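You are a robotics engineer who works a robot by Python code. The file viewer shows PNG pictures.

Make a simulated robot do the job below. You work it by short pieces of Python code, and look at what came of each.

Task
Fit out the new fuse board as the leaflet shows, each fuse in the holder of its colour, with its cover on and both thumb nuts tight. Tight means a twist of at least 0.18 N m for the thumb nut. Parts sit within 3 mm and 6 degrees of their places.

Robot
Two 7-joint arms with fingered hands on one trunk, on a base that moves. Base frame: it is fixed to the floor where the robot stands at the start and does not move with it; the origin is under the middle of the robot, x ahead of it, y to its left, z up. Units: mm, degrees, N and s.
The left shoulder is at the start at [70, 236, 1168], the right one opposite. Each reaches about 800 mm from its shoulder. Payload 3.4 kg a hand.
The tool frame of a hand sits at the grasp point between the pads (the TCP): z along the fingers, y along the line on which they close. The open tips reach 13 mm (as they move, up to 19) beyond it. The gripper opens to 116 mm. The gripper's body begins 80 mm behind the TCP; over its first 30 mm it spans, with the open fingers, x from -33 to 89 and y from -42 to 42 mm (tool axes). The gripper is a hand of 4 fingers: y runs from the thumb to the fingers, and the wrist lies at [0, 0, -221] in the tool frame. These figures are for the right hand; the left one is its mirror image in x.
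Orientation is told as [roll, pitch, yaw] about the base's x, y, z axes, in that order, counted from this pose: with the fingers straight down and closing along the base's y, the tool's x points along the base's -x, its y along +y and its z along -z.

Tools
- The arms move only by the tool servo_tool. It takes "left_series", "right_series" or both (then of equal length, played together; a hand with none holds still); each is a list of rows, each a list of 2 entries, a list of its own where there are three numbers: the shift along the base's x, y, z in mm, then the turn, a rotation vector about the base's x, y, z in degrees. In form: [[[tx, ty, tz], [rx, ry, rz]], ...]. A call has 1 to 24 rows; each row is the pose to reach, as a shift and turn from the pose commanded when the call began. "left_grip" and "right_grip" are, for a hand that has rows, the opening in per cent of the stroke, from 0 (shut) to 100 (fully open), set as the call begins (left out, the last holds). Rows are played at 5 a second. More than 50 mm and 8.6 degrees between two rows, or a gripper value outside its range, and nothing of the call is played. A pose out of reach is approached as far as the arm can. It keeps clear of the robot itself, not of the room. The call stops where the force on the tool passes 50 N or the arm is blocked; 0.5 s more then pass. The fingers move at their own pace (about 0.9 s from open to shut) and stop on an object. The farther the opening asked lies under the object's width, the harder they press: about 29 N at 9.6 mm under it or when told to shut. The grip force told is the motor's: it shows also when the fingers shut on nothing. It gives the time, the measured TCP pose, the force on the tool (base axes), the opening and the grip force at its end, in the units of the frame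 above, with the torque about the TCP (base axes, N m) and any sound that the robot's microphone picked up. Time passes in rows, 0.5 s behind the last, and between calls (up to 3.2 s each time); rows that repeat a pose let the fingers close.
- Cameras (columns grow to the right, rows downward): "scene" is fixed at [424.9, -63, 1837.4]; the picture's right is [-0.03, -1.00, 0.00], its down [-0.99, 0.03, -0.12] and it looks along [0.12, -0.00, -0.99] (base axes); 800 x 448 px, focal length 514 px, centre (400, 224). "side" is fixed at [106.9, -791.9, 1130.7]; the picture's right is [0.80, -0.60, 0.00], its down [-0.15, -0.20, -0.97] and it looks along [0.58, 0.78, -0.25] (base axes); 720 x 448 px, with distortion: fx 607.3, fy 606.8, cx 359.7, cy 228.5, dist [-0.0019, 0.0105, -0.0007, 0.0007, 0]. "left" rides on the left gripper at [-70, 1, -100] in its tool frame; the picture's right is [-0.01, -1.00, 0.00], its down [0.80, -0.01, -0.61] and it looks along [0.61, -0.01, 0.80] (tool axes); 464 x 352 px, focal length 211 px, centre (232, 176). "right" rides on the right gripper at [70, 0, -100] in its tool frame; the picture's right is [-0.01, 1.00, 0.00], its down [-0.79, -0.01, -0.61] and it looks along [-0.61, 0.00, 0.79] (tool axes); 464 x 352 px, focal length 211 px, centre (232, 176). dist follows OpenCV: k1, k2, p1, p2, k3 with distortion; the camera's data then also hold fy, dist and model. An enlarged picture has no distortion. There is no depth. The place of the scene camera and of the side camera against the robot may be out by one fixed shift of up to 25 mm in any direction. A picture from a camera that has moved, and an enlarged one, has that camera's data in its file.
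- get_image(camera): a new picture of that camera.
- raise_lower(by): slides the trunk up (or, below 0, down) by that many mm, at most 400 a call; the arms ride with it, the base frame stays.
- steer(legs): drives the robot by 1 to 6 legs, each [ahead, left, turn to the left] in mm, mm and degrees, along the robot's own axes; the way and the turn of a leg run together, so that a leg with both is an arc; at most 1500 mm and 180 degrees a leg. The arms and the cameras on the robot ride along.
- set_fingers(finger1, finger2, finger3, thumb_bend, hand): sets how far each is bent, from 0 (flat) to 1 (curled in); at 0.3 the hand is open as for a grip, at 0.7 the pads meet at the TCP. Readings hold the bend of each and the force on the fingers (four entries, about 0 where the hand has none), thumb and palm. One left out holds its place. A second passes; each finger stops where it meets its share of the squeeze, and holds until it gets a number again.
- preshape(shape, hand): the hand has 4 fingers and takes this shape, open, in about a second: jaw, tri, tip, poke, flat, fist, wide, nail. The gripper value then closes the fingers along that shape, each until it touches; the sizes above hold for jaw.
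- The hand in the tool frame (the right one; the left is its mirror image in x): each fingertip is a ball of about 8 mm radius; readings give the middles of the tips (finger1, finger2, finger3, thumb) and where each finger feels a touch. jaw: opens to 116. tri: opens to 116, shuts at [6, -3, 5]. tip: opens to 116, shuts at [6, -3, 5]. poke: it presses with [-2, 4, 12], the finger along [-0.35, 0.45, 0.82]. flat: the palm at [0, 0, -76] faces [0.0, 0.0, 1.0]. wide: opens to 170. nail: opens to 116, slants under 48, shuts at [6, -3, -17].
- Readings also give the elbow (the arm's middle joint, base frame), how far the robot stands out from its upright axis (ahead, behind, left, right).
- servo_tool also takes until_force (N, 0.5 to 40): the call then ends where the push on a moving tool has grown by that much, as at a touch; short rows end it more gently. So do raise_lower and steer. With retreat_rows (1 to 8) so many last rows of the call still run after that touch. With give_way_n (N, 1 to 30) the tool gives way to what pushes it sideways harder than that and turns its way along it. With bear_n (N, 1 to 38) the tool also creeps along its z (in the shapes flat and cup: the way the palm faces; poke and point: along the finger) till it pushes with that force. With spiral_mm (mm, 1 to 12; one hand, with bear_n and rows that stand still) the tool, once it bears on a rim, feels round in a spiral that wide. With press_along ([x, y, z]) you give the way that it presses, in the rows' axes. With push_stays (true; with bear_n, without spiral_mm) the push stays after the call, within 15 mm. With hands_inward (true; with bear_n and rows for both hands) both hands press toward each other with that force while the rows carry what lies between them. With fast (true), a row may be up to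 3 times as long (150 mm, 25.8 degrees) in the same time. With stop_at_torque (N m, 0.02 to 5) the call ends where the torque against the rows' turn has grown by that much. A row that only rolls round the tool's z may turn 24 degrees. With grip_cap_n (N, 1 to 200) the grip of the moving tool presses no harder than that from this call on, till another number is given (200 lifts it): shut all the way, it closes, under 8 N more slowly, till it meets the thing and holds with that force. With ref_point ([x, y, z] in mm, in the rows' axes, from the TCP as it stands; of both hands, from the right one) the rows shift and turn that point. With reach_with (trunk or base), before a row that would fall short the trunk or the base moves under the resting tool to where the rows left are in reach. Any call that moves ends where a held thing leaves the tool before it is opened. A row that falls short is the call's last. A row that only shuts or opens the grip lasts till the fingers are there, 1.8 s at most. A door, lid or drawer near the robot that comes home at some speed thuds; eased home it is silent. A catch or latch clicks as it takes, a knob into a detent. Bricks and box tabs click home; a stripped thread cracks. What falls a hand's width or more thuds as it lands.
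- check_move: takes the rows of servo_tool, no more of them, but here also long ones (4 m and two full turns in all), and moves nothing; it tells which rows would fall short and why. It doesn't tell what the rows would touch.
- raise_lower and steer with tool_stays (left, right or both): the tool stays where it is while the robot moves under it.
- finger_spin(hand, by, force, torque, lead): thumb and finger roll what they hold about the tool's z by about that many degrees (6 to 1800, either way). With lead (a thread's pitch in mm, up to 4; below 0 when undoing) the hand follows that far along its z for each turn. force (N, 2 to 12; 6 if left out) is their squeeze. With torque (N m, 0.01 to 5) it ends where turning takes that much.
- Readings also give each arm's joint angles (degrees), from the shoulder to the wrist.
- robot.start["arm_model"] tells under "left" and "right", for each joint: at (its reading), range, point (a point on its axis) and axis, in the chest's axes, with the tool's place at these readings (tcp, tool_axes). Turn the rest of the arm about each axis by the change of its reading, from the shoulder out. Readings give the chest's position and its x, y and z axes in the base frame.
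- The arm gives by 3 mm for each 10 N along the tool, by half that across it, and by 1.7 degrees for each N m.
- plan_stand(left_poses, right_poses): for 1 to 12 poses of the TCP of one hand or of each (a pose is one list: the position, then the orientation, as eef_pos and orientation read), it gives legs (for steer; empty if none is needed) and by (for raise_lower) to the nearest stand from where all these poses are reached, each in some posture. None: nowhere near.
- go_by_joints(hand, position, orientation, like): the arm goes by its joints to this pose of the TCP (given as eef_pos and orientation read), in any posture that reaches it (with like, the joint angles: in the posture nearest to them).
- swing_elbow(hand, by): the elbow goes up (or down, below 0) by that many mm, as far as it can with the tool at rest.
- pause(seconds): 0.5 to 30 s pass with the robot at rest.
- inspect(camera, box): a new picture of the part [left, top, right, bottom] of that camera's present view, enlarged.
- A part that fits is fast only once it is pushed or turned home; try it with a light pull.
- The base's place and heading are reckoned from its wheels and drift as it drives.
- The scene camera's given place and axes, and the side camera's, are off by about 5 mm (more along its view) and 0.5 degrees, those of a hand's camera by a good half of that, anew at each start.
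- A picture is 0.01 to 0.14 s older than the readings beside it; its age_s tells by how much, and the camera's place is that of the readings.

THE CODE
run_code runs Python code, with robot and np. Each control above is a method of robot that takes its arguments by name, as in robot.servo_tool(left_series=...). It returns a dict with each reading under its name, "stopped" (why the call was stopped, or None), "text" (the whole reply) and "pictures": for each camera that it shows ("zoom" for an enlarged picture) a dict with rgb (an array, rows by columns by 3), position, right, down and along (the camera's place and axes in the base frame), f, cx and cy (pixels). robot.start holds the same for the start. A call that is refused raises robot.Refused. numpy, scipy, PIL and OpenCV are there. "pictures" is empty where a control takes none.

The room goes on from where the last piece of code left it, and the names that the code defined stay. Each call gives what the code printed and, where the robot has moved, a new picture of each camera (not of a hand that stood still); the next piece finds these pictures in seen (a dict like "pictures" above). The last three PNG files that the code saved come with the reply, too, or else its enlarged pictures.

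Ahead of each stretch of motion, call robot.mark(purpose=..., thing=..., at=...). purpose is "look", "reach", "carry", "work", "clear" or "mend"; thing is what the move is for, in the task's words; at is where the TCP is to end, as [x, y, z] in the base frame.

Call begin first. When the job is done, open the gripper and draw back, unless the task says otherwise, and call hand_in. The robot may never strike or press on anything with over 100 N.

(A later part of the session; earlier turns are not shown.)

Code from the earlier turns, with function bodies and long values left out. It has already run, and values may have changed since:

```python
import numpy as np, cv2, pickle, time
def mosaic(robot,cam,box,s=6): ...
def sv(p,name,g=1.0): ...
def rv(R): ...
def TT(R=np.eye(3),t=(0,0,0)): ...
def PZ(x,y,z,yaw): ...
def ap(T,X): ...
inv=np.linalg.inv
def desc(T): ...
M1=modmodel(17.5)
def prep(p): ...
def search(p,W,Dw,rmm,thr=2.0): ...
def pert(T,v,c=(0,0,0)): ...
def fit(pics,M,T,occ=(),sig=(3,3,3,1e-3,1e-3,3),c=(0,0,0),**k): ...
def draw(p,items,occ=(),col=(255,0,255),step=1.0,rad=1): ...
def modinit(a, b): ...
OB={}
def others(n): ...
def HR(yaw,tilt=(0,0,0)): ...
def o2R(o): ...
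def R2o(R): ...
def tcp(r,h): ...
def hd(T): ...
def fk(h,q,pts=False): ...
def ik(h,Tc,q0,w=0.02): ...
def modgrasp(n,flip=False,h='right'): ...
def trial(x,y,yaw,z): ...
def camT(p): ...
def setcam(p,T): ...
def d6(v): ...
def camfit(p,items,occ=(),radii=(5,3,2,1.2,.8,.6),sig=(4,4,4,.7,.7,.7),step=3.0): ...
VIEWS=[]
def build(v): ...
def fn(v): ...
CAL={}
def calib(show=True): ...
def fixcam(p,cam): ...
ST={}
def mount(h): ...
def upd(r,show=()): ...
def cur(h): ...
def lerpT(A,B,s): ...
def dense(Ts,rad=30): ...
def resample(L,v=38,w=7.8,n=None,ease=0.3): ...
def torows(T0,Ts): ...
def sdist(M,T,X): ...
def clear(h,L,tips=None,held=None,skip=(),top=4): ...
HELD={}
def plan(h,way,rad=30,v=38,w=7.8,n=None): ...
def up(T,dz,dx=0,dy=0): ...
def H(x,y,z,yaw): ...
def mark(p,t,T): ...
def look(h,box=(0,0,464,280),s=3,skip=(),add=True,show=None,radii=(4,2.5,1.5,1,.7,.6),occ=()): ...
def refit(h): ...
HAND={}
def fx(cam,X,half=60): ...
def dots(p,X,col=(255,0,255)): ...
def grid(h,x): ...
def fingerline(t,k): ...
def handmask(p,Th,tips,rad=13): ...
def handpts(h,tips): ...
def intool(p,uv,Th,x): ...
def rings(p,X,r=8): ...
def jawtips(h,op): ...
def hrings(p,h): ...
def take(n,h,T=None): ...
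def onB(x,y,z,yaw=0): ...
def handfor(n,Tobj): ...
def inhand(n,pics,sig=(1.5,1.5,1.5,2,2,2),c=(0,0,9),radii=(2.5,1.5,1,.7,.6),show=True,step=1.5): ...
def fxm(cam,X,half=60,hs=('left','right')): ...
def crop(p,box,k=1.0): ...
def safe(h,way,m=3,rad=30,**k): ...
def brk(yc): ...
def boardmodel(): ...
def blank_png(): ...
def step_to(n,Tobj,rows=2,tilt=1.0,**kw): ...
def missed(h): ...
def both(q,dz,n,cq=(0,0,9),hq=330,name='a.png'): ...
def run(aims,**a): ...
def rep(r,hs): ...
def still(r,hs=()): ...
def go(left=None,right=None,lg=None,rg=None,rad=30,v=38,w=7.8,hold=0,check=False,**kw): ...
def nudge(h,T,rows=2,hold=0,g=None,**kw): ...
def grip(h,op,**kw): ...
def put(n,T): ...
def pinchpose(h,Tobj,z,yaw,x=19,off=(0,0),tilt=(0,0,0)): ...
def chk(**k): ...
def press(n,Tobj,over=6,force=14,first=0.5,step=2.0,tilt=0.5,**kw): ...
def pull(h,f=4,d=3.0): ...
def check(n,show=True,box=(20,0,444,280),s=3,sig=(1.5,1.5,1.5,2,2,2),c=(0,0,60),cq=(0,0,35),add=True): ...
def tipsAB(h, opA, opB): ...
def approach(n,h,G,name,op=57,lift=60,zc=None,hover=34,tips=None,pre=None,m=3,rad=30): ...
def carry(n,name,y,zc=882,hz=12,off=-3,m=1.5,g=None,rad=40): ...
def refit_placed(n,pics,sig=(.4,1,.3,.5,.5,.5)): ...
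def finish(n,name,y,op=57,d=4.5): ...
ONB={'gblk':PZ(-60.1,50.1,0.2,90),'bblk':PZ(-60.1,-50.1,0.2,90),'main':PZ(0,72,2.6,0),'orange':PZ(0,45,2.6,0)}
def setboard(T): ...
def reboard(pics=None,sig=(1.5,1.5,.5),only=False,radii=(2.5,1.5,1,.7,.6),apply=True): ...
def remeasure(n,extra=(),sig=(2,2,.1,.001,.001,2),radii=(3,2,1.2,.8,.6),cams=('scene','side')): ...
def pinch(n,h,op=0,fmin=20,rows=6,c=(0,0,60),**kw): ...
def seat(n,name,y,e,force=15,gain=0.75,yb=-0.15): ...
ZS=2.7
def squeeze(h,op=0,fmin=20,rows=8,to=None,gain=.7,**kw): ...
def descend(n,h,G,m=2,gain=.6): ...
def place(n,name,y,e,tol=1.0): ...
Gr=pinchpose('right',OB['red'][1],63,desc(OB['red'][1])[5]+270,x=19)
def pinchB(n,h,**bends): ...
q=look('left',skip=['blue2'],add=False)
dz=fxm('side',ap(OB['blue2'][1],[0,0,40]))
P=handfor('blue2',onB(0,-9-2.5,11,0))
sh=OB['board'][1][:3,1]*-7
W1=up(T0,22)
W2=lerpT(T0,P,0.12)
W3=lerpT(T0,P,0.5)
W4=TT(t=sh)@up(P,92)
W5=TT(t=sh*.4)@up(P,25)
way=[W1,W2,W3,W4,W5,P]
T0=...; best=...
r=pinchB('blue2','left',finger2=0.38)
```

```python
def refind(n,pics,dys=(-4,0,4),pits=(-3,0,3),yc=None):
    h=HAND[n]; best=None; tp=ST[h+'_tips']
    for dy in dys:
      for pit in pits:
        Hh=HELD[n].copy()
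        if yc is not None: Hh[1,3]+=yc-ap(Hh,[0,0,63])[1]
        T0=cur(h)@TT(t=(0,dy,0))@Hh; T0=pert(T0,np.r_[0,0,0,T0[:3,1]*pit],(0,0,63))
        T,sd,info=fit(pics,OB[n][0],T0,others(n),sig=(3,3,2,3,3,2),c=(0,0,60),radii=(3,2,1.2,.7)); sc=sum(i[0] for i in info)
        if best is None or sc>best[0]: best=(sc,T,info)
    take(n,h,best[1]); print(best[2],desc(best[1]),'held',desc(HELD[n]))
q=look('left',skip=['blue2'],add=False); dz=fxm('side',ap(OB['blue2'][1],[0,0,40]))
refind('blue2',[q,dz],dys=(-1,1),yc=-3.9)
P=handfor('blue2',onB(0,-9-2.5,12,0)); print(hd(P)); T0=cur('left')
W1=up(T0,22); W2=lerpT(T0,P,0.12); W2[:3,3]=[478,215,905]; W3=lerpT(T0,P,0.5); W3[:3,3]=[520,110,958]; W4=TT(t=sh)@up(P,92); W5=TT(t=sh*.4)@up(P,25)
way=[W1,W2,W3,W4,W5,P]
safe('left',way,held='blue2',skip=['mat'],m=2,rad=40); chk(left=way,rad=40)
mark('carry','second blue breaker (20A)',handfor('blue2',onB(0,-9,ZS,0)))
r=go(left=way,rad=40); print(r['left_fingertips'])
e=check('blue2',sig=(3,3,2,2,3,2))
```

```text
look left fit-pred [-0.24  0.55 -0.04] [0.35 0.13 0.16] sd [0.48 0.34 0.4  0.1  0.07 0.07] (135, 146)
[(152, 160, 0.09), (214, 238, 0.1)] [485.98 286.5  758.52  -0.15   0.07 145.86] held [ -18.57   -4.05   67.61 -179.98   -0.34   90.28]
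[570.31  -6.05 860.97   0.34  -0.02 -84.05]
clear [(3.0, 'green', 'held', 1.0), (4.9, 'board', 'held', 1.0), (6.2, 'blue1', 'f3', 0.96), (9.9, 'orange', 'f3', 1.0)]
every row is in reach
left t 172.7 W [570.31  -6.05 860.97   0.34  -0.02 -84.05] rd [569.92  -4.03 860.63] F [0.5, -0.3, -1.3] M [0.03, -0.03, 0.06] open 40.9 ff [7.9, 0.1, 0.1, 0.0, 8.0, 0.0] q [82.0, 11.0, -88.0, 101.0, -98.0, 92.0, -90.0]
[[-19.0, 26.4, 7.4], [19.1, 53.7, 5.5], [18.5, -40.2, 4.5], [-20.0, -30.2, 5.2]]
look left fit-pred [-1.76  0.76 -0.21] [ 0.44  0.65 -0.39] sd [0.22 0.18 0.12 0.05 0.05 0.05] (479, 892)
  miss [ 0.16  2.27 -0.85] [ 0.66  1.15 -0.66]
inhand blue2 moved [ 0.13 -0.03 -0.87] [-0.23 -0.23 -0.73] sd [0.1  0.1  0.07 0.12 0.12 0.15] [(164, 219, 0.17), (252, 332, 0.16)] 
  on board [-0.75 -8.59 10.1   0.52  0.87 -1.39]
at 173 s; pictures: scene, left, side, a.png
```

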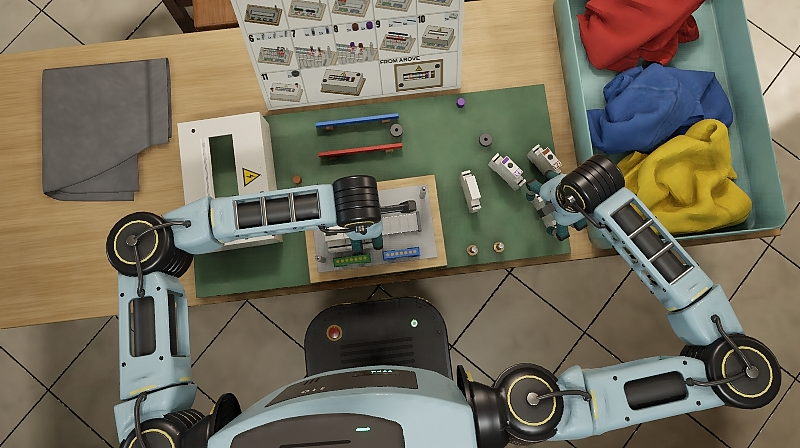

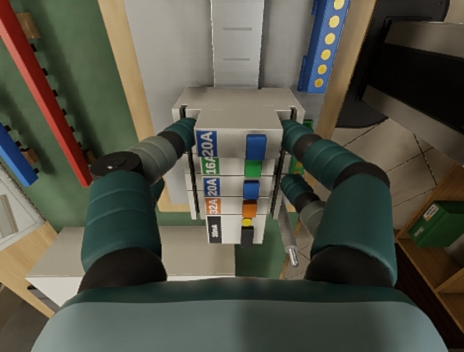

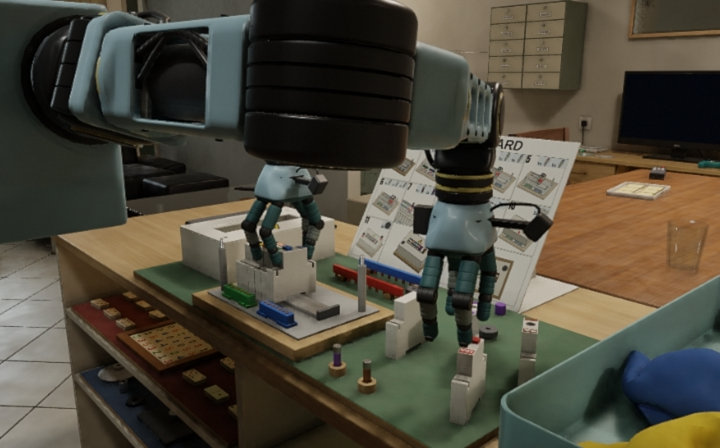

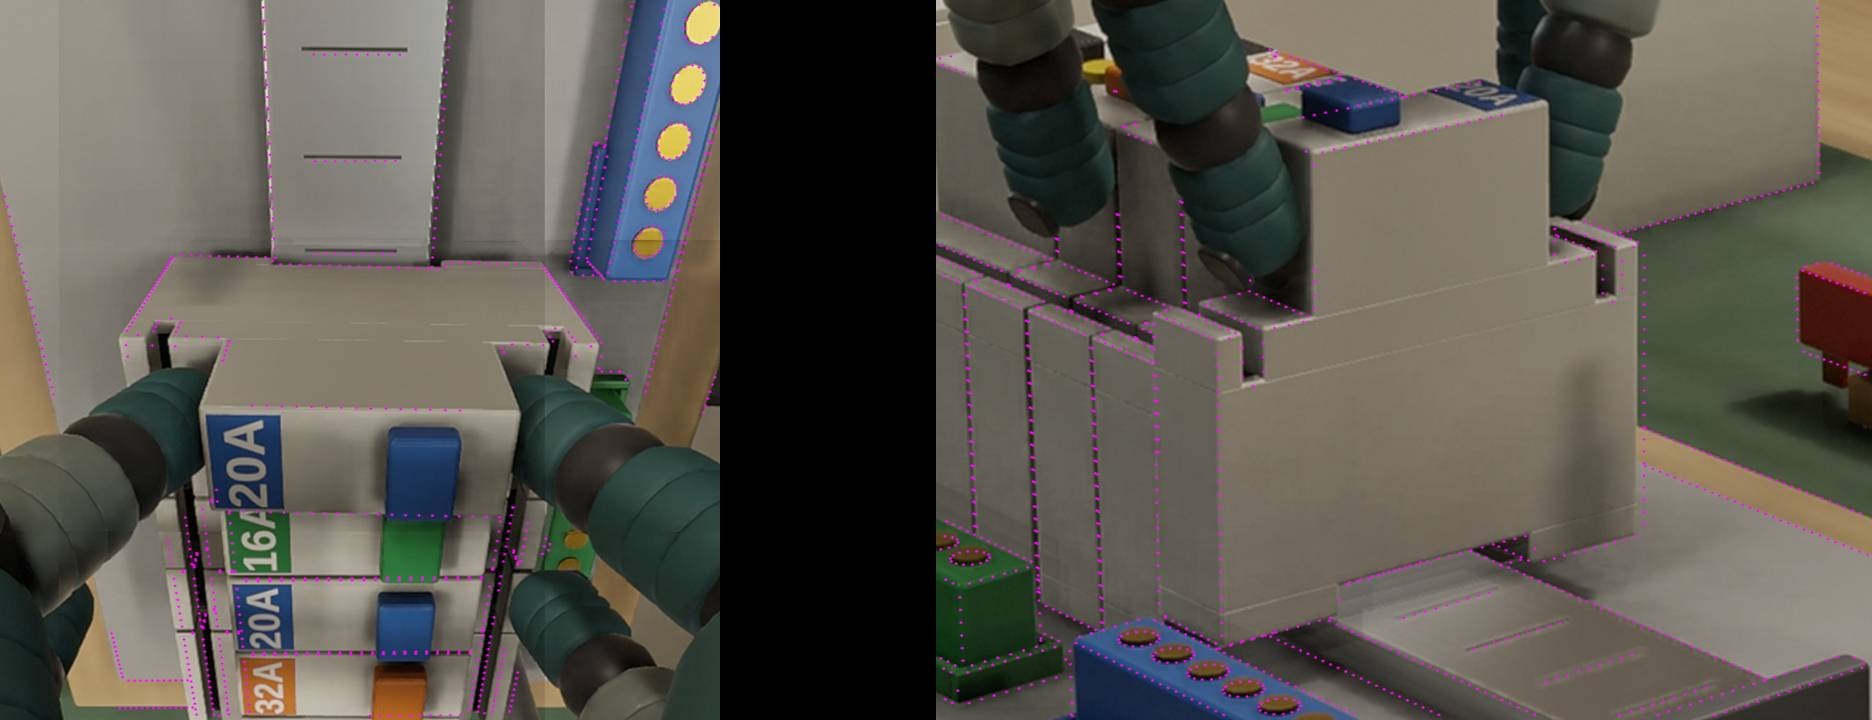

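```python
VIEWS.pop(); calib(False)
def look(h,box=(0,0,464,280),s=3,skip=(),add=True,show=None,radii=(4,2.5,1.5,1,.7,.6),occ=()):
    p=mosaic(robot,h,list(box),s); N=camT(p); ST[h+'_N']=N
    Th=CAL['W']@N@inv(mount(h)); p=setcam(p,CAL['W']@N@CAL[h]); handmask(p,Th,ST[h+'_tips']); prep(p)
    items=[tuple(v) for k,v in OB.items() if k not in skip and k not in HELD]
    oc=[(OB[k][0],Th@HELD[k]) for k in HELD if HAND[k]==h]+list(occ); best=None
    for k,dv in enumerate([(0,0,0),(0,0,0),(2,0,0),(-2,0,0),(0,2,0),(0,-2,0),(0,0,2),(0,0,-2)]):
        res=camfit(setcam(p,TT(t=dv)@camT(p)),items,oc,radii=radii if k==0 else (2.5,1.8,1.2,.8,.6),sig=(3,3,3,.3,.3,.3))
        if best is None or res[3][0]>best[3][0]: best=res
        if k>=1 and best[3][0]>0.76*best[3][1]: break
    q,v,sd,info=best
    Tf=camT(q)@inv(CAL[h])@inv(mount(h)); ST[h+'_fit']=Tf; ST[h+'_pic']=q
    print('look',h,'fit-pred',hd(Tf)[:3]-hd(Th)[:3],rv(Tf[:3,:3]@Th[:3,:3].T),'sd',sd[:3],info)
    if add and info[0]>0.65*info[1]: VIEWS.append(dict(h=h,era=CAL['era'],N=N,F=camT(q),sd=sd,tcp=ST[h+'_rd']))
    if show: sv(draw(q,items,oc,step=2),show,0.8)
    return q
pics=reboard([fxm('side',ap(OB['board'][1],[0,y,20]),66) for y in(65,-65)]+[fxm('scene',ap(OB['board'][1],[-50,-60,10]),66)])
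e=check('blue2',sig=(3,3,2,2,3,2))
```

```text
board shift [ 0.05 -0.09  0.01] [0.02 0.03 0.02] 3046 3869
look left fit-pred [-2.26  0.66 -0.53] [ 0.21 -0.05  0.05] sd [0.12 0.15 0.09] (772, 910)
  miss [-1.11  2.72 -1.24] [ 0.45  0.45 -0.31]
inhand blue2 moved [0.65 0.04 0.32] [0.02 0.89 0.77] sd [0.08 0.09 0.07 0.11 0.1  0.12] [(200, 214, 0.09), (292, 333, 0.15)] 
  on board [-1.36 -8.2  10.08  0.35  1.07 -0.28]
at 173 s; pictures: a.png
```

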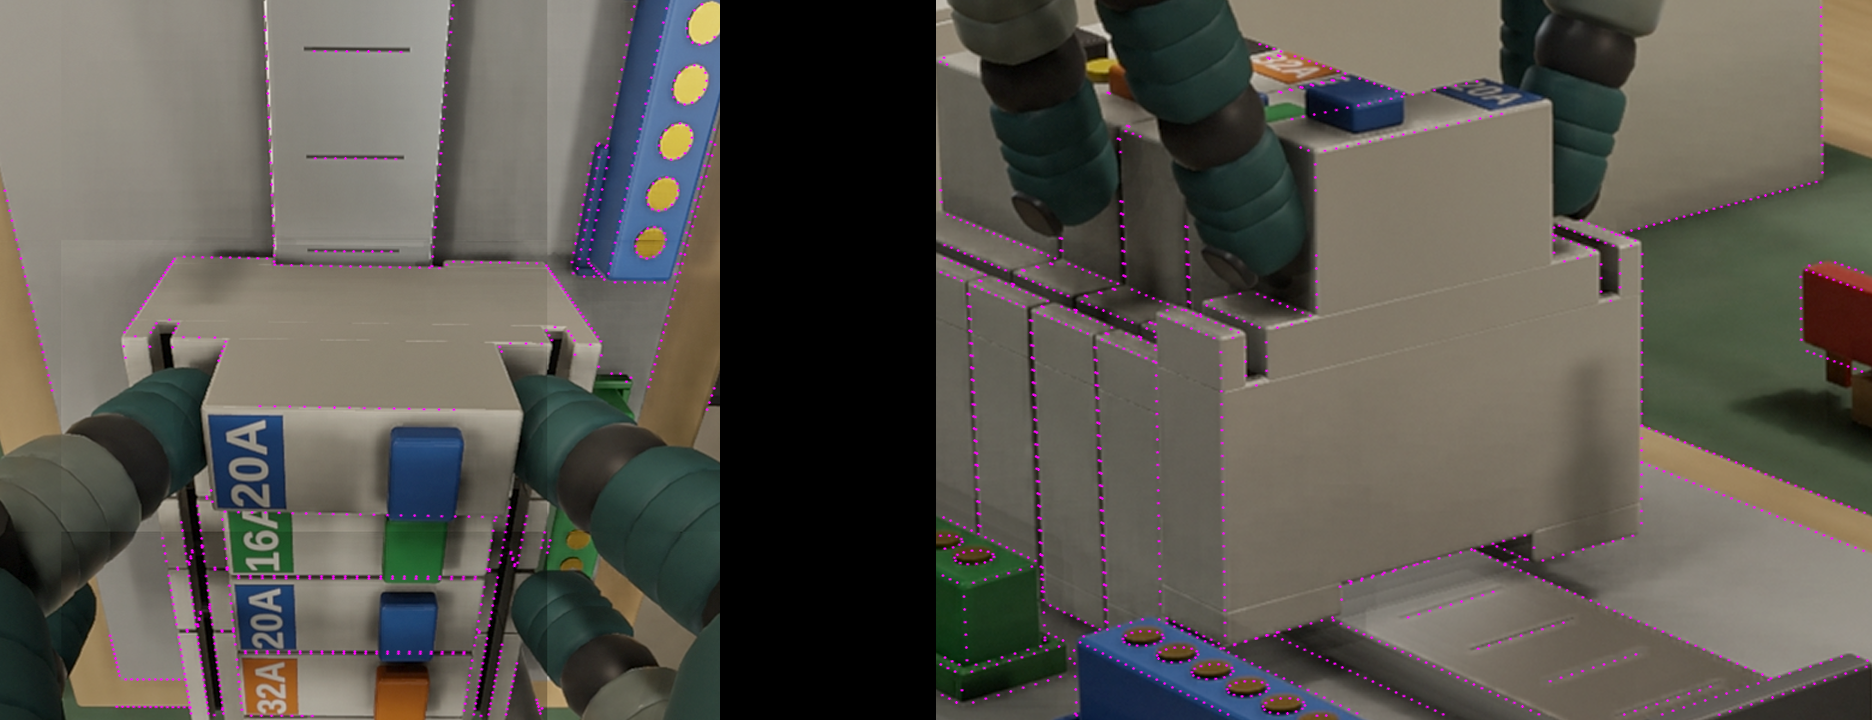

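```python
ok,e=place('blue2','second blue breaker (20A)',-9,e); print(ST['r']['left_fingertips'])
```

```text
left t 173.5 W [570.32  -4.5  858.85  -0.06   0.47 -84.08] rd [569.35  -6.47 858.56] F [-0.1, -1.1, -0.8] M [0.02, -0.01, -0.03] open 40.9 ff [8.0, 0.1, 0.0, 0.1, 8.0, 0.1] q [82.0, 11.0, -88.0, 100.0, -98.0, 92.0, -90.0]
look left fit-pred [-0.2  -0.27 -0.97] [ 0.2  -0.15  0.05] sd [0.12 0.15 0.1 ] (756, 892)
  miss [ 0.24 -0.63 -0.03] [ 0.    0.01 -0.26]
inhand blue2 moved [ 0.08  0.07 -0.17] [-0.26 -0.06  0.11] sd [0.08 0.09 0.07 0.11 0.1  0.12] [(187, 216, 0.08), (300, 333, 0.14)] 
  on board [ -0.07 -10.35   9.     0.09   1.04  -0.15]
!! reading differs from aim [-0.61 -0.64  4.04]
left t 175.3 W [571.29  -4.85 848.89   0.2    0.06 -84.01] rd [569.85  -4.87 848.56] F [-3.4, 2.3, 10.8] M [-0.18, 0.05, -0.08] open 40.7 ff [8.2, 0.0, 0.0, 0.0, 10.9, 0.1] q [81.0, 11.0, -89.0, 100.0, -99.0, 91.0, -90.0]
   >> heard: snap
look left fit-pred [-0.89  0.07  0.1 ] [ 0.09 -0.04  0.01] sd [0.12 0.13 0.09] (730, 872)
  miss [-0.06 -0.55 -3.53] [-0.3  -0.35  0.18]
inhand blue2 moved [-0.98  1.61  1.38] [-0.26 -0.55  0.15] sd [0.1  0.11 0.14 0.15 0.16 0.14] [(150, 162, 0.1), (134, 233, 0.17)] 
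  on board [ 0.05 -9.03  0.63 -0.56  0.2   0.32]
snapped True
[[-19.3, 25.1, 7.9], [19.1, 53.7, 5.5], [18.5, -40.2, 4.5], [-18.6, -31.0, 5.4]]
at 175 s; pictures: scene, left, side, z.png
```

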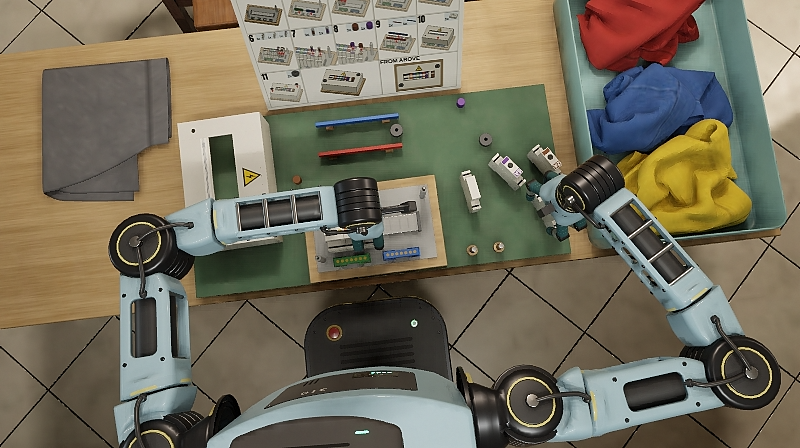

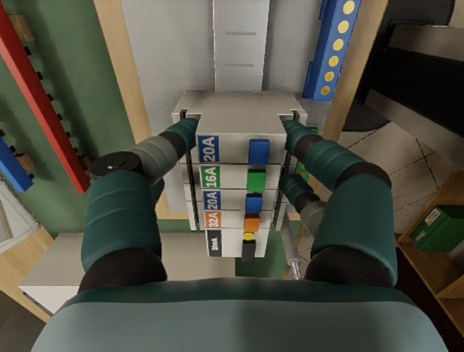

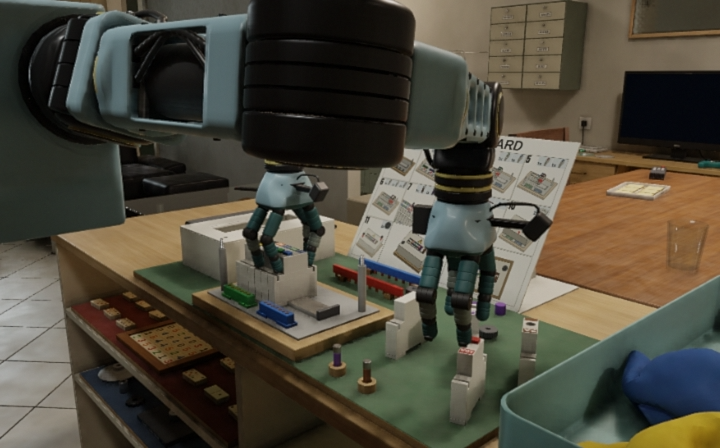

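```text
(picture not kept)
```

```python
r=finish('blue2','second blue breaker (20A)',-9,op=64); ONB['blue2']=PZ(0,-9,ZS,0)
T0=cur('left'); Lw=H(640,220,905,0); wl=[up(T0,52),Lw]
safe('left',wl,m=1,skip=['mat']); chk(left=wl)
mark('clear','second blue breaker (20A)',Lw)
r=go(left=wl)
pics=reboard()
for n in('green','blue2'): refit_placed(n,pics,sig=(1,1,1,1,1,1))
setboard(OB['board'][1])
q=look('right'); ST['aim']=up(Gr,34); missed('right')
mark('reach','red breaker (10A)',Gr)
tp=descend('red','right',Gr); blank_png()
```

```text
left t 176.1 W [570.4   -4.78 849.99   0.25   0.15 -84.  ] rd [570.15  -4.37 851.06] F [-2.9, 2.5, -2.8] M [0.03, -0.01, -0.11] open 41.3 ff [5.9, 0.0, 0.0, 0.0, 9.3, 0.0] q [81.0, 11.0, -89.0, 100.0, -99.0, 91.0, -90.0]
pull -2.8
left t 177.7 W [570.4   -4.78 849.99   0.25   0.15 -84.  ] rd [573.55  -4.87 851.66] F [-1.09, 0.59, -0.8] M [0.01, -0.01, 0.02] open 65.0 ff [0.0, 0.0, 0.1, 0.1, 0.1, 0.1] q [81.0, 11.0, -89.0, 100.0, -99.0, 91.0, -90.0]
clear [(4.1, 'blue2', 'f4', 0.0), (4.7, 'blue1', 'f3', 0.0), (7.6, 'green', 'f3', 0.0), (7.7, 'orange', 'f2', 0.0)]
every row is in reach
left t 181.4 W [640. 220. 905.   0.   0.   0.] rd [640.11 220.24 904.44] F [-0.2, 0.5, 0.2] M [0.02, -0.01, -0.01] open 64.8 ff [0.0, 0.1, 0.1, 0.1, 0.0, 0.0] q [83.0, 46.0, -80.0, 105.0, -93.0, 96.0, -37.0]
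board shift [-0.02  0.07 -0.  ] [0.02 0.02 0.02] 5107 7034
green on board [ 0.13  8.75  2.9  -0.24 -0.15  0.02] [(178, 323, 0.13), (177, 323, 0.14), (192, 227, 0.19), (139, 141, 0.17)]
blue2 on board [ 0.04 -8.92  2.89  0.1  -0.08  0.35] [(216, 410, 0.1), (211, 410, 0.11), (326, 362, 0.18), (253, 275, 0.17)]
look right fit-pred [-0.6  -0.09  0.79] [ 0.07  0.04 -0.02] sd [0.1  0.16 0.11] (692, 967)
  miss [ 2.3  -1.18  0.9 ] [-0.34  0.37  0.18]
clear [(4.9, 'red', 'f1', 0.58), (28.3, 'hP', 'f3', 1.0), (37.2, 'basket', 'f1', 1.0), (37.5, 'hB', 'f4', 1.0)]
right t 182.6 W [ 582.53 -352.66  826.1     0.      0.    117.38] rd [ 579.79 -352.58  827.22] F [-0.6, -0.2, 0.3] M [-0.03, 0.01, 0.01] open 56.8 ff [0.0, 0.0, 0.0, 0.0, 0.0, 0.0] q [67.0, 94.0, -80.0, 122.0, -96.0, 78.0, 7.0]
look right fit-pred [-0.85 -0.9  -0.3 ] [ 0.16  0.14 -0.01] sd [0.11 0.15 0.11] (530, 655)
  miss [-1.46 -1.99  1.78] [0.15 0.02 0.19]
[[ 38.15   1.71  65.7 ]
 [ 39.08 -36.39  65.49]
 [-34.32 -36.94  65.26]
 [-33.55   0.66  64.46]]
at 183 s; pictures: scene, right, left, side, z.png
```

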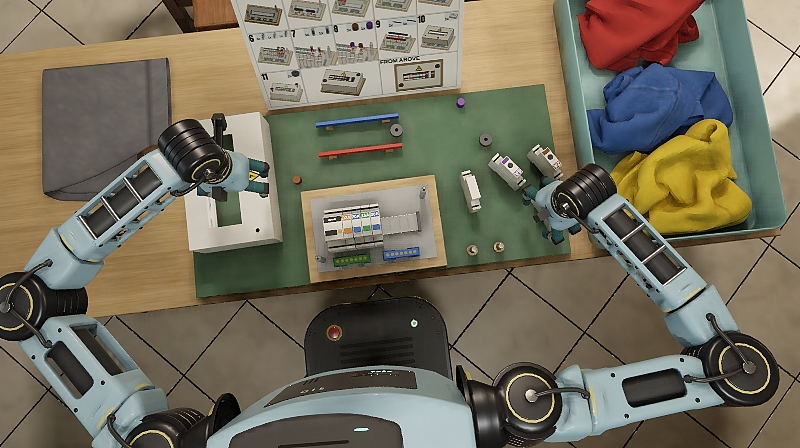

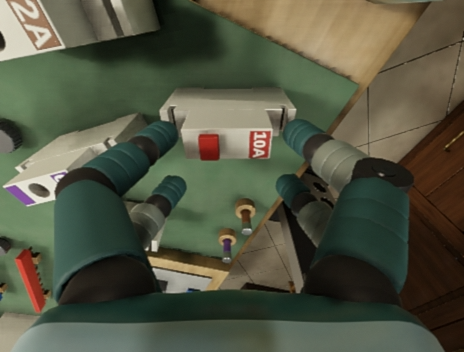

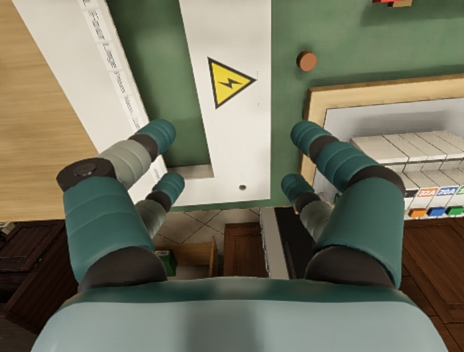

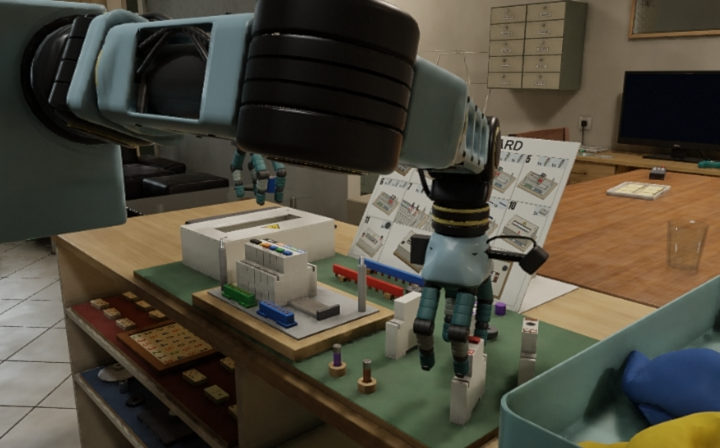

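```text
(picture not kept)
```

```python
def withrot(T,A,B,s): return TT(lerpT(A,B,s)[:3,:3],T[:3,3])
def carry(n,name,y,zc=882,hz=11,off=-2.5,m=1.5,rad=40,side=-7,dry=False):
    h=HAND[n]; P=handfor(n,onB(0,y+off,hz,0)); T0=cur(h); O0=T0@HELD[n]; O1=P@HELD[n]; sh=OB['board'][1][:3,1]*side
    ang=np.linalg.norm(rv(O1[:3,:3]@O0[:3,:3].T)); s1,s2=(0.13,0.96) if ang>120 else (0,1)
    Os=[up(O0,18),withrot(up(O0,zc-O0[2,3]),O0,O1,s1),withrot(TT(t=sh)@up(O1,zc-O1[2,3]),O0,O1,s2),TT(t=sh*.5)@up(O1,55),O1]
    way=[handfor(n,O) for O in Os]
    safe(h,way,held=n,skip=['mat'],m=m,rad=rad); chk(**{h:way},rad=rad,v=42,w=8.0)
    if dry: return
    mark('carry',name,handfor(n,onB(0,y,ZS,0)))
    r=go(**{h:way},rad=rad,v=42,w=8.0); print(r[h+'_fingertips']); return r
q,dz=pinch('red','right',to=Gr,rows=12)
r=carry('red','red breaker (10A)',-27)
e=check('red')
```

```text
right t 185.6 W [ 581.17 -352.79  826.27   -0.02   -0.04  117.43] rd [ 582.09 -350.28  825.92] F [0.28, -0.04, 0.15] M [0.0, 0.03, 0.02] open 26.1 ff [22.5, 0.1, 0.0, 0.1, 22.6, 0.0] q [67.0, 93.0, -80.0, 122.0, -96.0, 78.0, 8.0]
[[18.8, 27.9, 4.2], [-19.2, 4.2, 4.6], [-18.4, -5.8, 3.6], [19.0, -25.5, 3.7]] [[18.9, 24.0, 3.3], None, None, [19.1, -21.1, 4.1]]
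look right fit-pred [ 0.22 -0.48 -0.19] [-0.01  0.07 -0.05] sd [0.15 0.21 0.13] (373, 472)
inhand red moved [-0.69 -0.44  0.42] [ 0.39 -0.49 -0.1 ] sd [0.09 0.09 0.13 0.11 0.15 0.08] [(212, 225, 0.06), (220, 226, 0.08)] 
  on board [ -12.66 -356.09  -22.88   -0.12    0.61 -158.41]
held [ 19.44  -0.52  67.72 179.78  -0.82  89.86]
clear [(3.0, 'blue2', 'held', 1.0), (4.0, 'board', 'held', 1.0), (13.1, 'bblk', 'held', 1.0), (21.0, 'green', 'held', 1.0)]
every row is in reach
right t 191.0 W [571.87 -62.51 859.99   0.82   0.22 -84.46] rd [571.95 -60.07 860.27] F [-0.1, -0.4, -0.9] M [0.01, -0.01, -0.02] open 26.1 ff [27.3, 0.0, 0.1, 0.0, 27.4, 0.1] q [76.0, 41.0, -83.0, 122.0, -101.0, 93.0, -101.0]
[[18.8, 27.9, 4.2], [-18.2, 3.9, 3.3], [-18.4, -5.8, 3.6], [19.0, -25.5, 3.7]]
look right fit-pred [-0.15 -1.29 -0.7 ] [-0.04 -0.05  0.  ] sd [0.12 0.13 0.08] (734, 880)
  miss [ 0.34  1.61 -0.5 ] [0.15 0.32 0.15]
inhand red moved [0.16 0.35 0.31] [-0.16  0.33 -0.06] sd [0.11 0.09 0.09 0.24 0.14 0.17] [(90, 107, 0.12), (234, 246, 0.14)] 
  on board [ -0.07 -27.52  10.88   0.06   0.65   0.09]
at 191 s; pictures: scene, right, side, a.png
```

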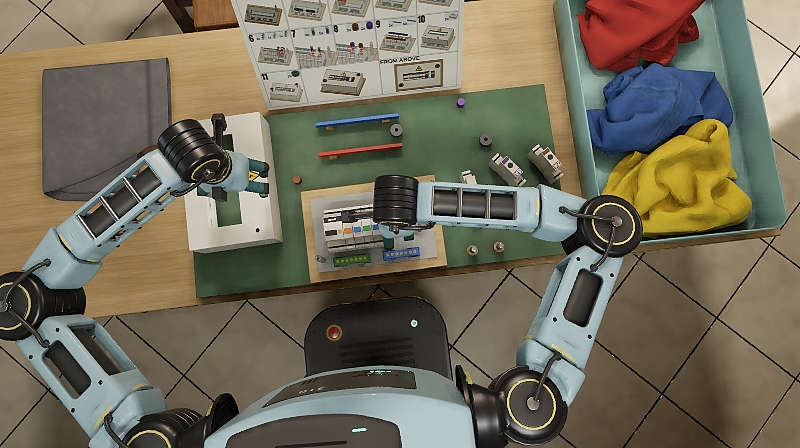

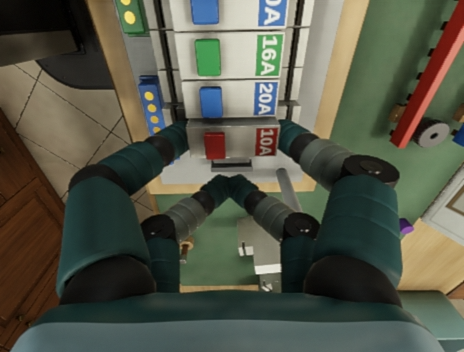

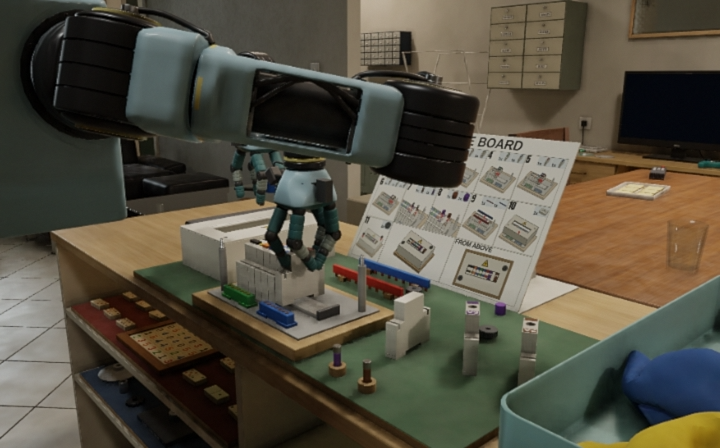

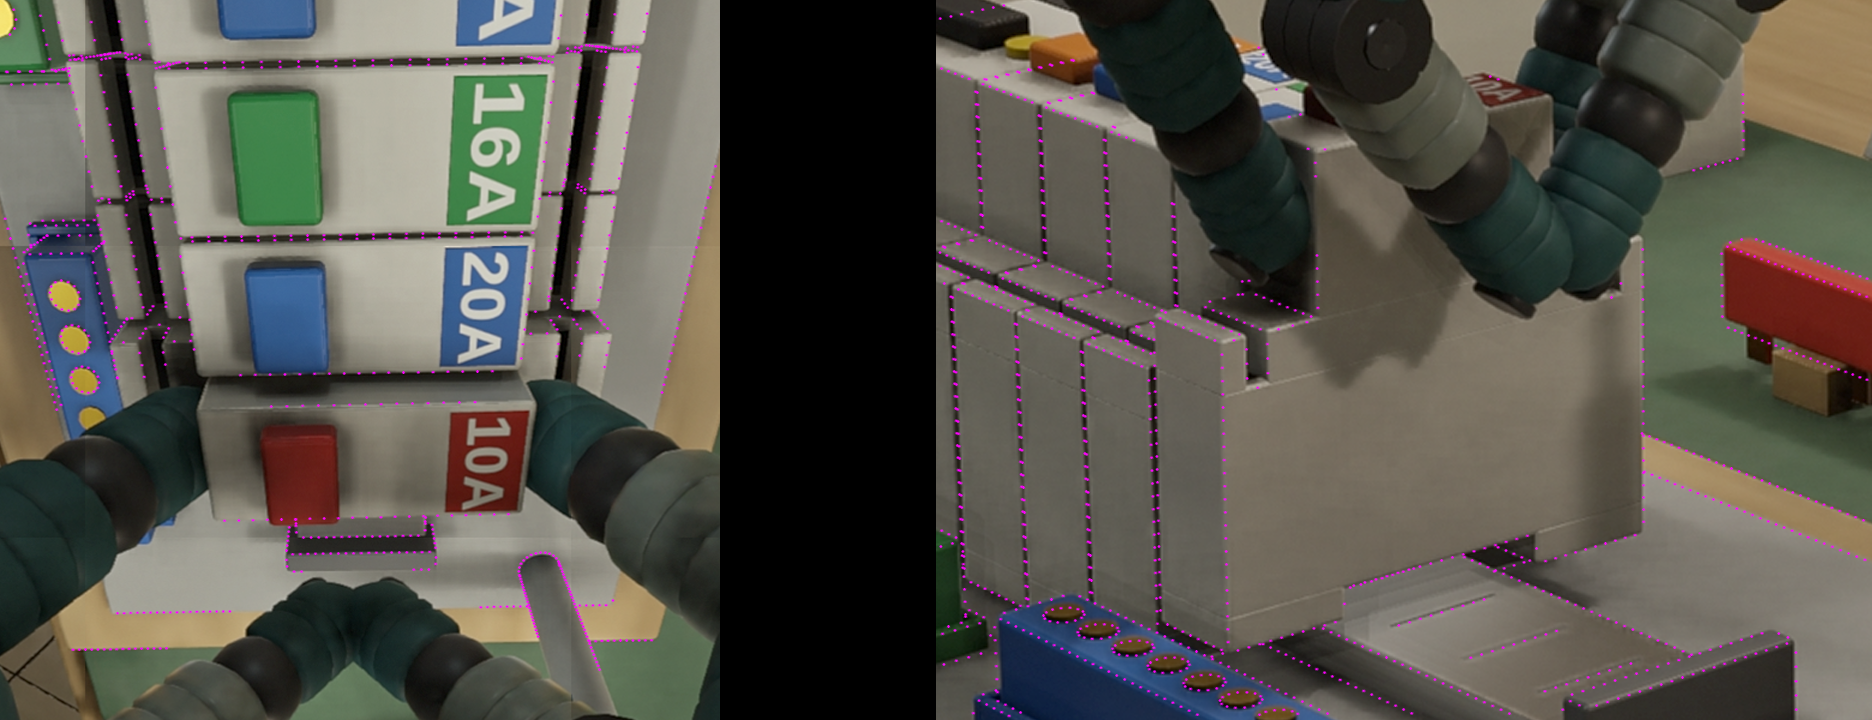

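```python
ok,e=place('red','red breaker (10A)',-27,e); assert ok
r=finish('red','red breaker (10A)',-27); ONB['red']=PZ(0,-27,ZS,0)
G=pinchpose('right',OB['hP'][1],63,desc(OB['hP'][1])[5]+270,x=19)
def approach(n,h,G,name,op=57,lift=45,zc=None,hover=34,tips=None,m=1,rad=30,setgrip=True):
    T0=cur(h); zc=zc or max(T0[2,3]+lift,G[2,3]+60)
    ang=np.linalg.norm(rv(G[:3,:3]@T0[:3,:3].T))
    way=[up(T0,zc-T0[2,3]),withrot(up(G,zc-G[2,3]),T0,G,0.93 if ang>120 else 1),up(G,hover)]
    safe(h,way,tips=jawtips(h,op) if tips is None else tips,m=m,skip=['mat'],rad=rad); chk(**{h:way},rad=rad,w=8.0)
    mark('reach',name,G)
    r=go(**{h:way},**({('lg' if h=='left' else 'rg'):op} if setgrip else {}),rad=rad,w=8.0)
    q=look(h); missed(h); return r
r=approach('hP','right',G,'purple fuse holder (6A)')
pics=reboard(); tp=descend('hP','right',G); blank_png()
```

```text
!! reading differs from aim [-0.56  0.75  5.95]
right t 192.9 W [572.08 -59.6  850.47   0.7    0.71 -84.28] rd [571.65 -59.87 849.27] F [-2.1, -1.8, 12.4] M [0.24, -0.02, 0.02] open 26.1 ff [29.9, 0.1, 0.1, 0.0, 31.9, 0.1] q [75.0, 41.0, -84.0, 122.0, -102.0, 92.0, -101.0]
   >> heard: snap
look right fit-pred [-0.19 -0.69 -0.17] [ 0.07 -0.02  0.02] sd [0.12 0.12 0.08] (647, 790)
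  miss [-0.32  0.33 -1.01] [ 0.4  -0.18  0.14]
inhand red moved [-0.45  0.45  1.14] [-0.33 -0.6   0.09] sd [0.12 0.1  0.11 0.25 0.19 0.18] [(63, 80, 0.06), (184, 205, 0.14)] 
  on board [  0.09 -26.34   2.96   0.05  -0.13   0.23]
snapped True
right t 193.6 W [571.9  -60.29 851.3    0.73   0.78 -84.26] rd [571.55 -59.77 851.37] F [-2.2, 2.4, -6.5] M [-0.1, -0.01, 0.02] open 26.0 ff [27.1, 0.0, 0.0, 0.0, 28.9, 0.0] q [75.0, 41.0, -84.0, 122.0, -102.0, 92.0, -101.0]
pull -6.5
right t 195.8 W [571.9  -60.29 851.3    0.73   0.78 -84.26] rd [571.25 -60.27 851.37] F [0.01, 0.85, -0.26] M [0.02, -0.02, 0.02] open 57.2 ff [0.0, 0.0, 0.0, 0.0, 0.0, 0.0] q [75.0, 41.0, -84.0, 122.0, -102.0, 92.0, -101.0]
clear [(5.8, 'red', 'f1', 0.0), (9.1, 'blue2', 'f1', 0.0), (16.7, 'board', 'f1', 0.42), (18.5, 'hP', 'f4', 1.0)]
every row is in reach
right t 200.5 W [ 661.38 -279.01  859.92    0.      0.    132.77] rd [ 663.07 -279.06  861.72] F [-0.3, 0.7, 1.3] M [-0.02, -0.02, 0.0] open 56.9 ff [0.1, 0.0, 0.1, 0.0, 0.0, 0.0] q [71.0, 70.0, -74.0, 108.0, -97.0, 89.0, -1.0]
look right fit-pred [-0.04 -0.19  0.41] [ 0.04  0.1  -0.08] sd [0.1  0.13 0.08] (778, 1128)
  miss [ 1.23 -2.2   1.28] [ 0.23  0.48 -0.21]
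board shift [0.01 0.   0.01] [0.01 0.02 0.01] 5403 7539
clear [(6.7, 'hP', 'f4', 1.0), (19.3, 'blank', 'f3', 1.0), (49.1, 'hB', 'f1', 1.0), (55.7, 'nutR', 'f4', 1.0)]
right t 201.7 W [ 661.88 -279.89  826.43    0.      0.    132.77] rd [ 663.08 -277.27  827.22] F [-0.1, 0.2, 0.1] M [-0.01, -0.02, -0.02] open 56.9 ff [0.0, 0.0, 0.0, 0.0, 0.0, 0.0] q [67.0, 70.0, -76.0, 108.0, -100.0, 84.0, -1.0]
look right fit-pred [-0.77  0.21 -0.06] [0.07 0.08 0.07] sd [0.12 0.17 0.11] (556, 758)
  miss [0.05 0.23 0.72] [ 0.32  0.05 -0.09]
[[ 36.92  -0.12  63.51]
 [ 35.77 -38.01  64.39]
 [-35.74 -38.2   64.02]
 [-37.57  -0.19  65.35]]
at 202 s; pictures: scene, right, side, z.png
```

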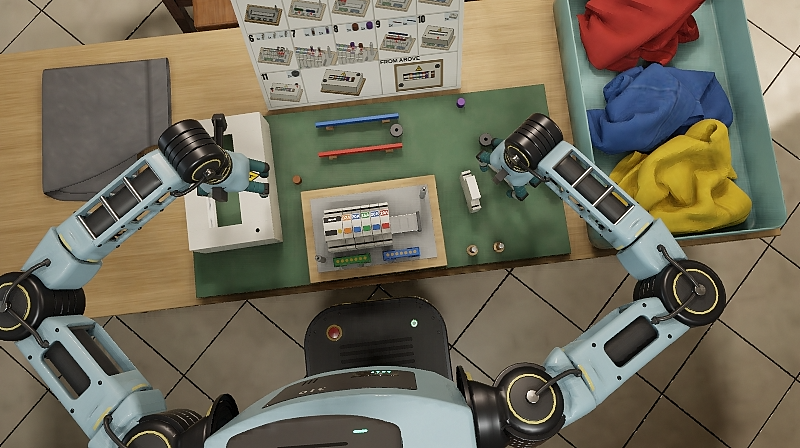

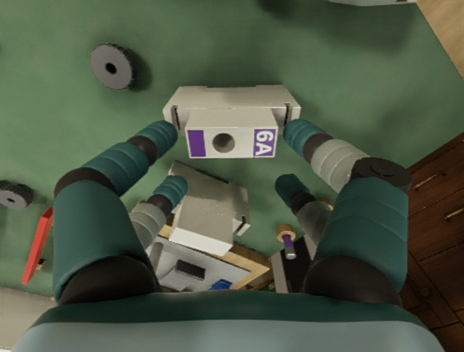

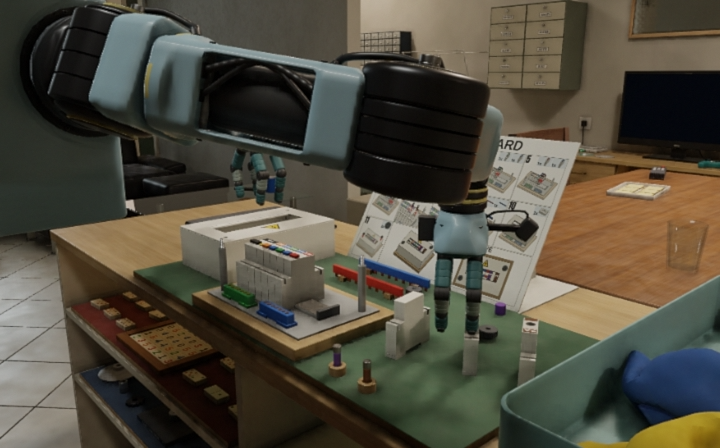

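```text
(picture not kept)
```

```python
q,dz=pinch('hP','right',rows=12)
r=carry('hP','purple fuse holder (6A)',-45,side=-5)
e=check('hP')
```

```text
right t 204.8 W [ 661.43 -278.78  826.64   -0.18   -0.27  132.68] rd [ 663.08 -277.47  827.12] F [-0.17, -0.21, 0.21] M [0.02, 0.04, 0.01] open 26.3 ff [28.5, 0.1, 0.0, 0.0, 28.3, 0.0] q [67.0, 70.0, -76.0, 108.0, -100.0, 85.0, -1.0]
[[20.0, 29.1, 4.6], [-19.3, 4.5, 3.4], [-19.6, -4.3, 1.7], [19.0, -25.9, 3.4]] [[18.7, 24.0, 4.6], None, None, [19.9, -20.5, 4.5]]
look right fit-pred [-0.68  0.41 -0.55] [0.15 0.19 0.12] sd [0.15 0.27 0.14] (386, 567)
inhand hP moved [-0.32 -0.41  0.38] [ 0.83 -0.49 -0.07] sd [0.09 0.13 0.16 0.18 0.15 0.09] [(214, 219, 0.11), (187, 202, 0.11)] 
  on board [  78.78 -288.23  -22.74   -0.27    0.92 -143.  ]
held [  19.3     0.05   67.39 -179.89   -0.79   90.01]
clear [(3.0, 'red', 'held', 1.0), (4.0, 'board', 'held', 1.0), (13.1, 'bblk', 'held', 1.0), (21.0, 'blue2', 'held', 1.0)]
every row is in reach
right t 209.7 W [573.15 -79.94 859.76   0.79  -0.11 -84.3 ] rd [575.45 -79.97 862.78] F [-0.8, 0.3, -1.2] M [-0.02, 0.0, 0.02] open 26.3 ff [28.2, 0.1, 0.0, 0.0, 28.2, 0.0] q [74.0, 45.0, -80.0, 124.0, -101.0, 94.0, -103.0]
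[[20.0, 29.1, 4.6], [-19.3, 4.5, 3.4], [-19.6, -4.3, 1.7], [18.0, -25.5, 3.4]]
look right fit-pred [-0.3  -0.35  0.35] [-0.   -0.03 -0.06] sd [0.12 0.12 0.08] (738, 886)
  miss [ 1.69 -0.15  1.43] [ 0.56  0.3  -0.1 ]
inhand hP moved [-0.06 -0.01 -0.36] [0.05 0.24 0.06] sd [0.1  0.08 0.09 0.22 0.14 0.17] [(115, 123, 0.09), (225, 241, 0.16)] 
  on board [  1.11 -47.04  12.28   0.66   0.48  -0.03]
at 210 s; pictures: scene, right, side, a.png
```

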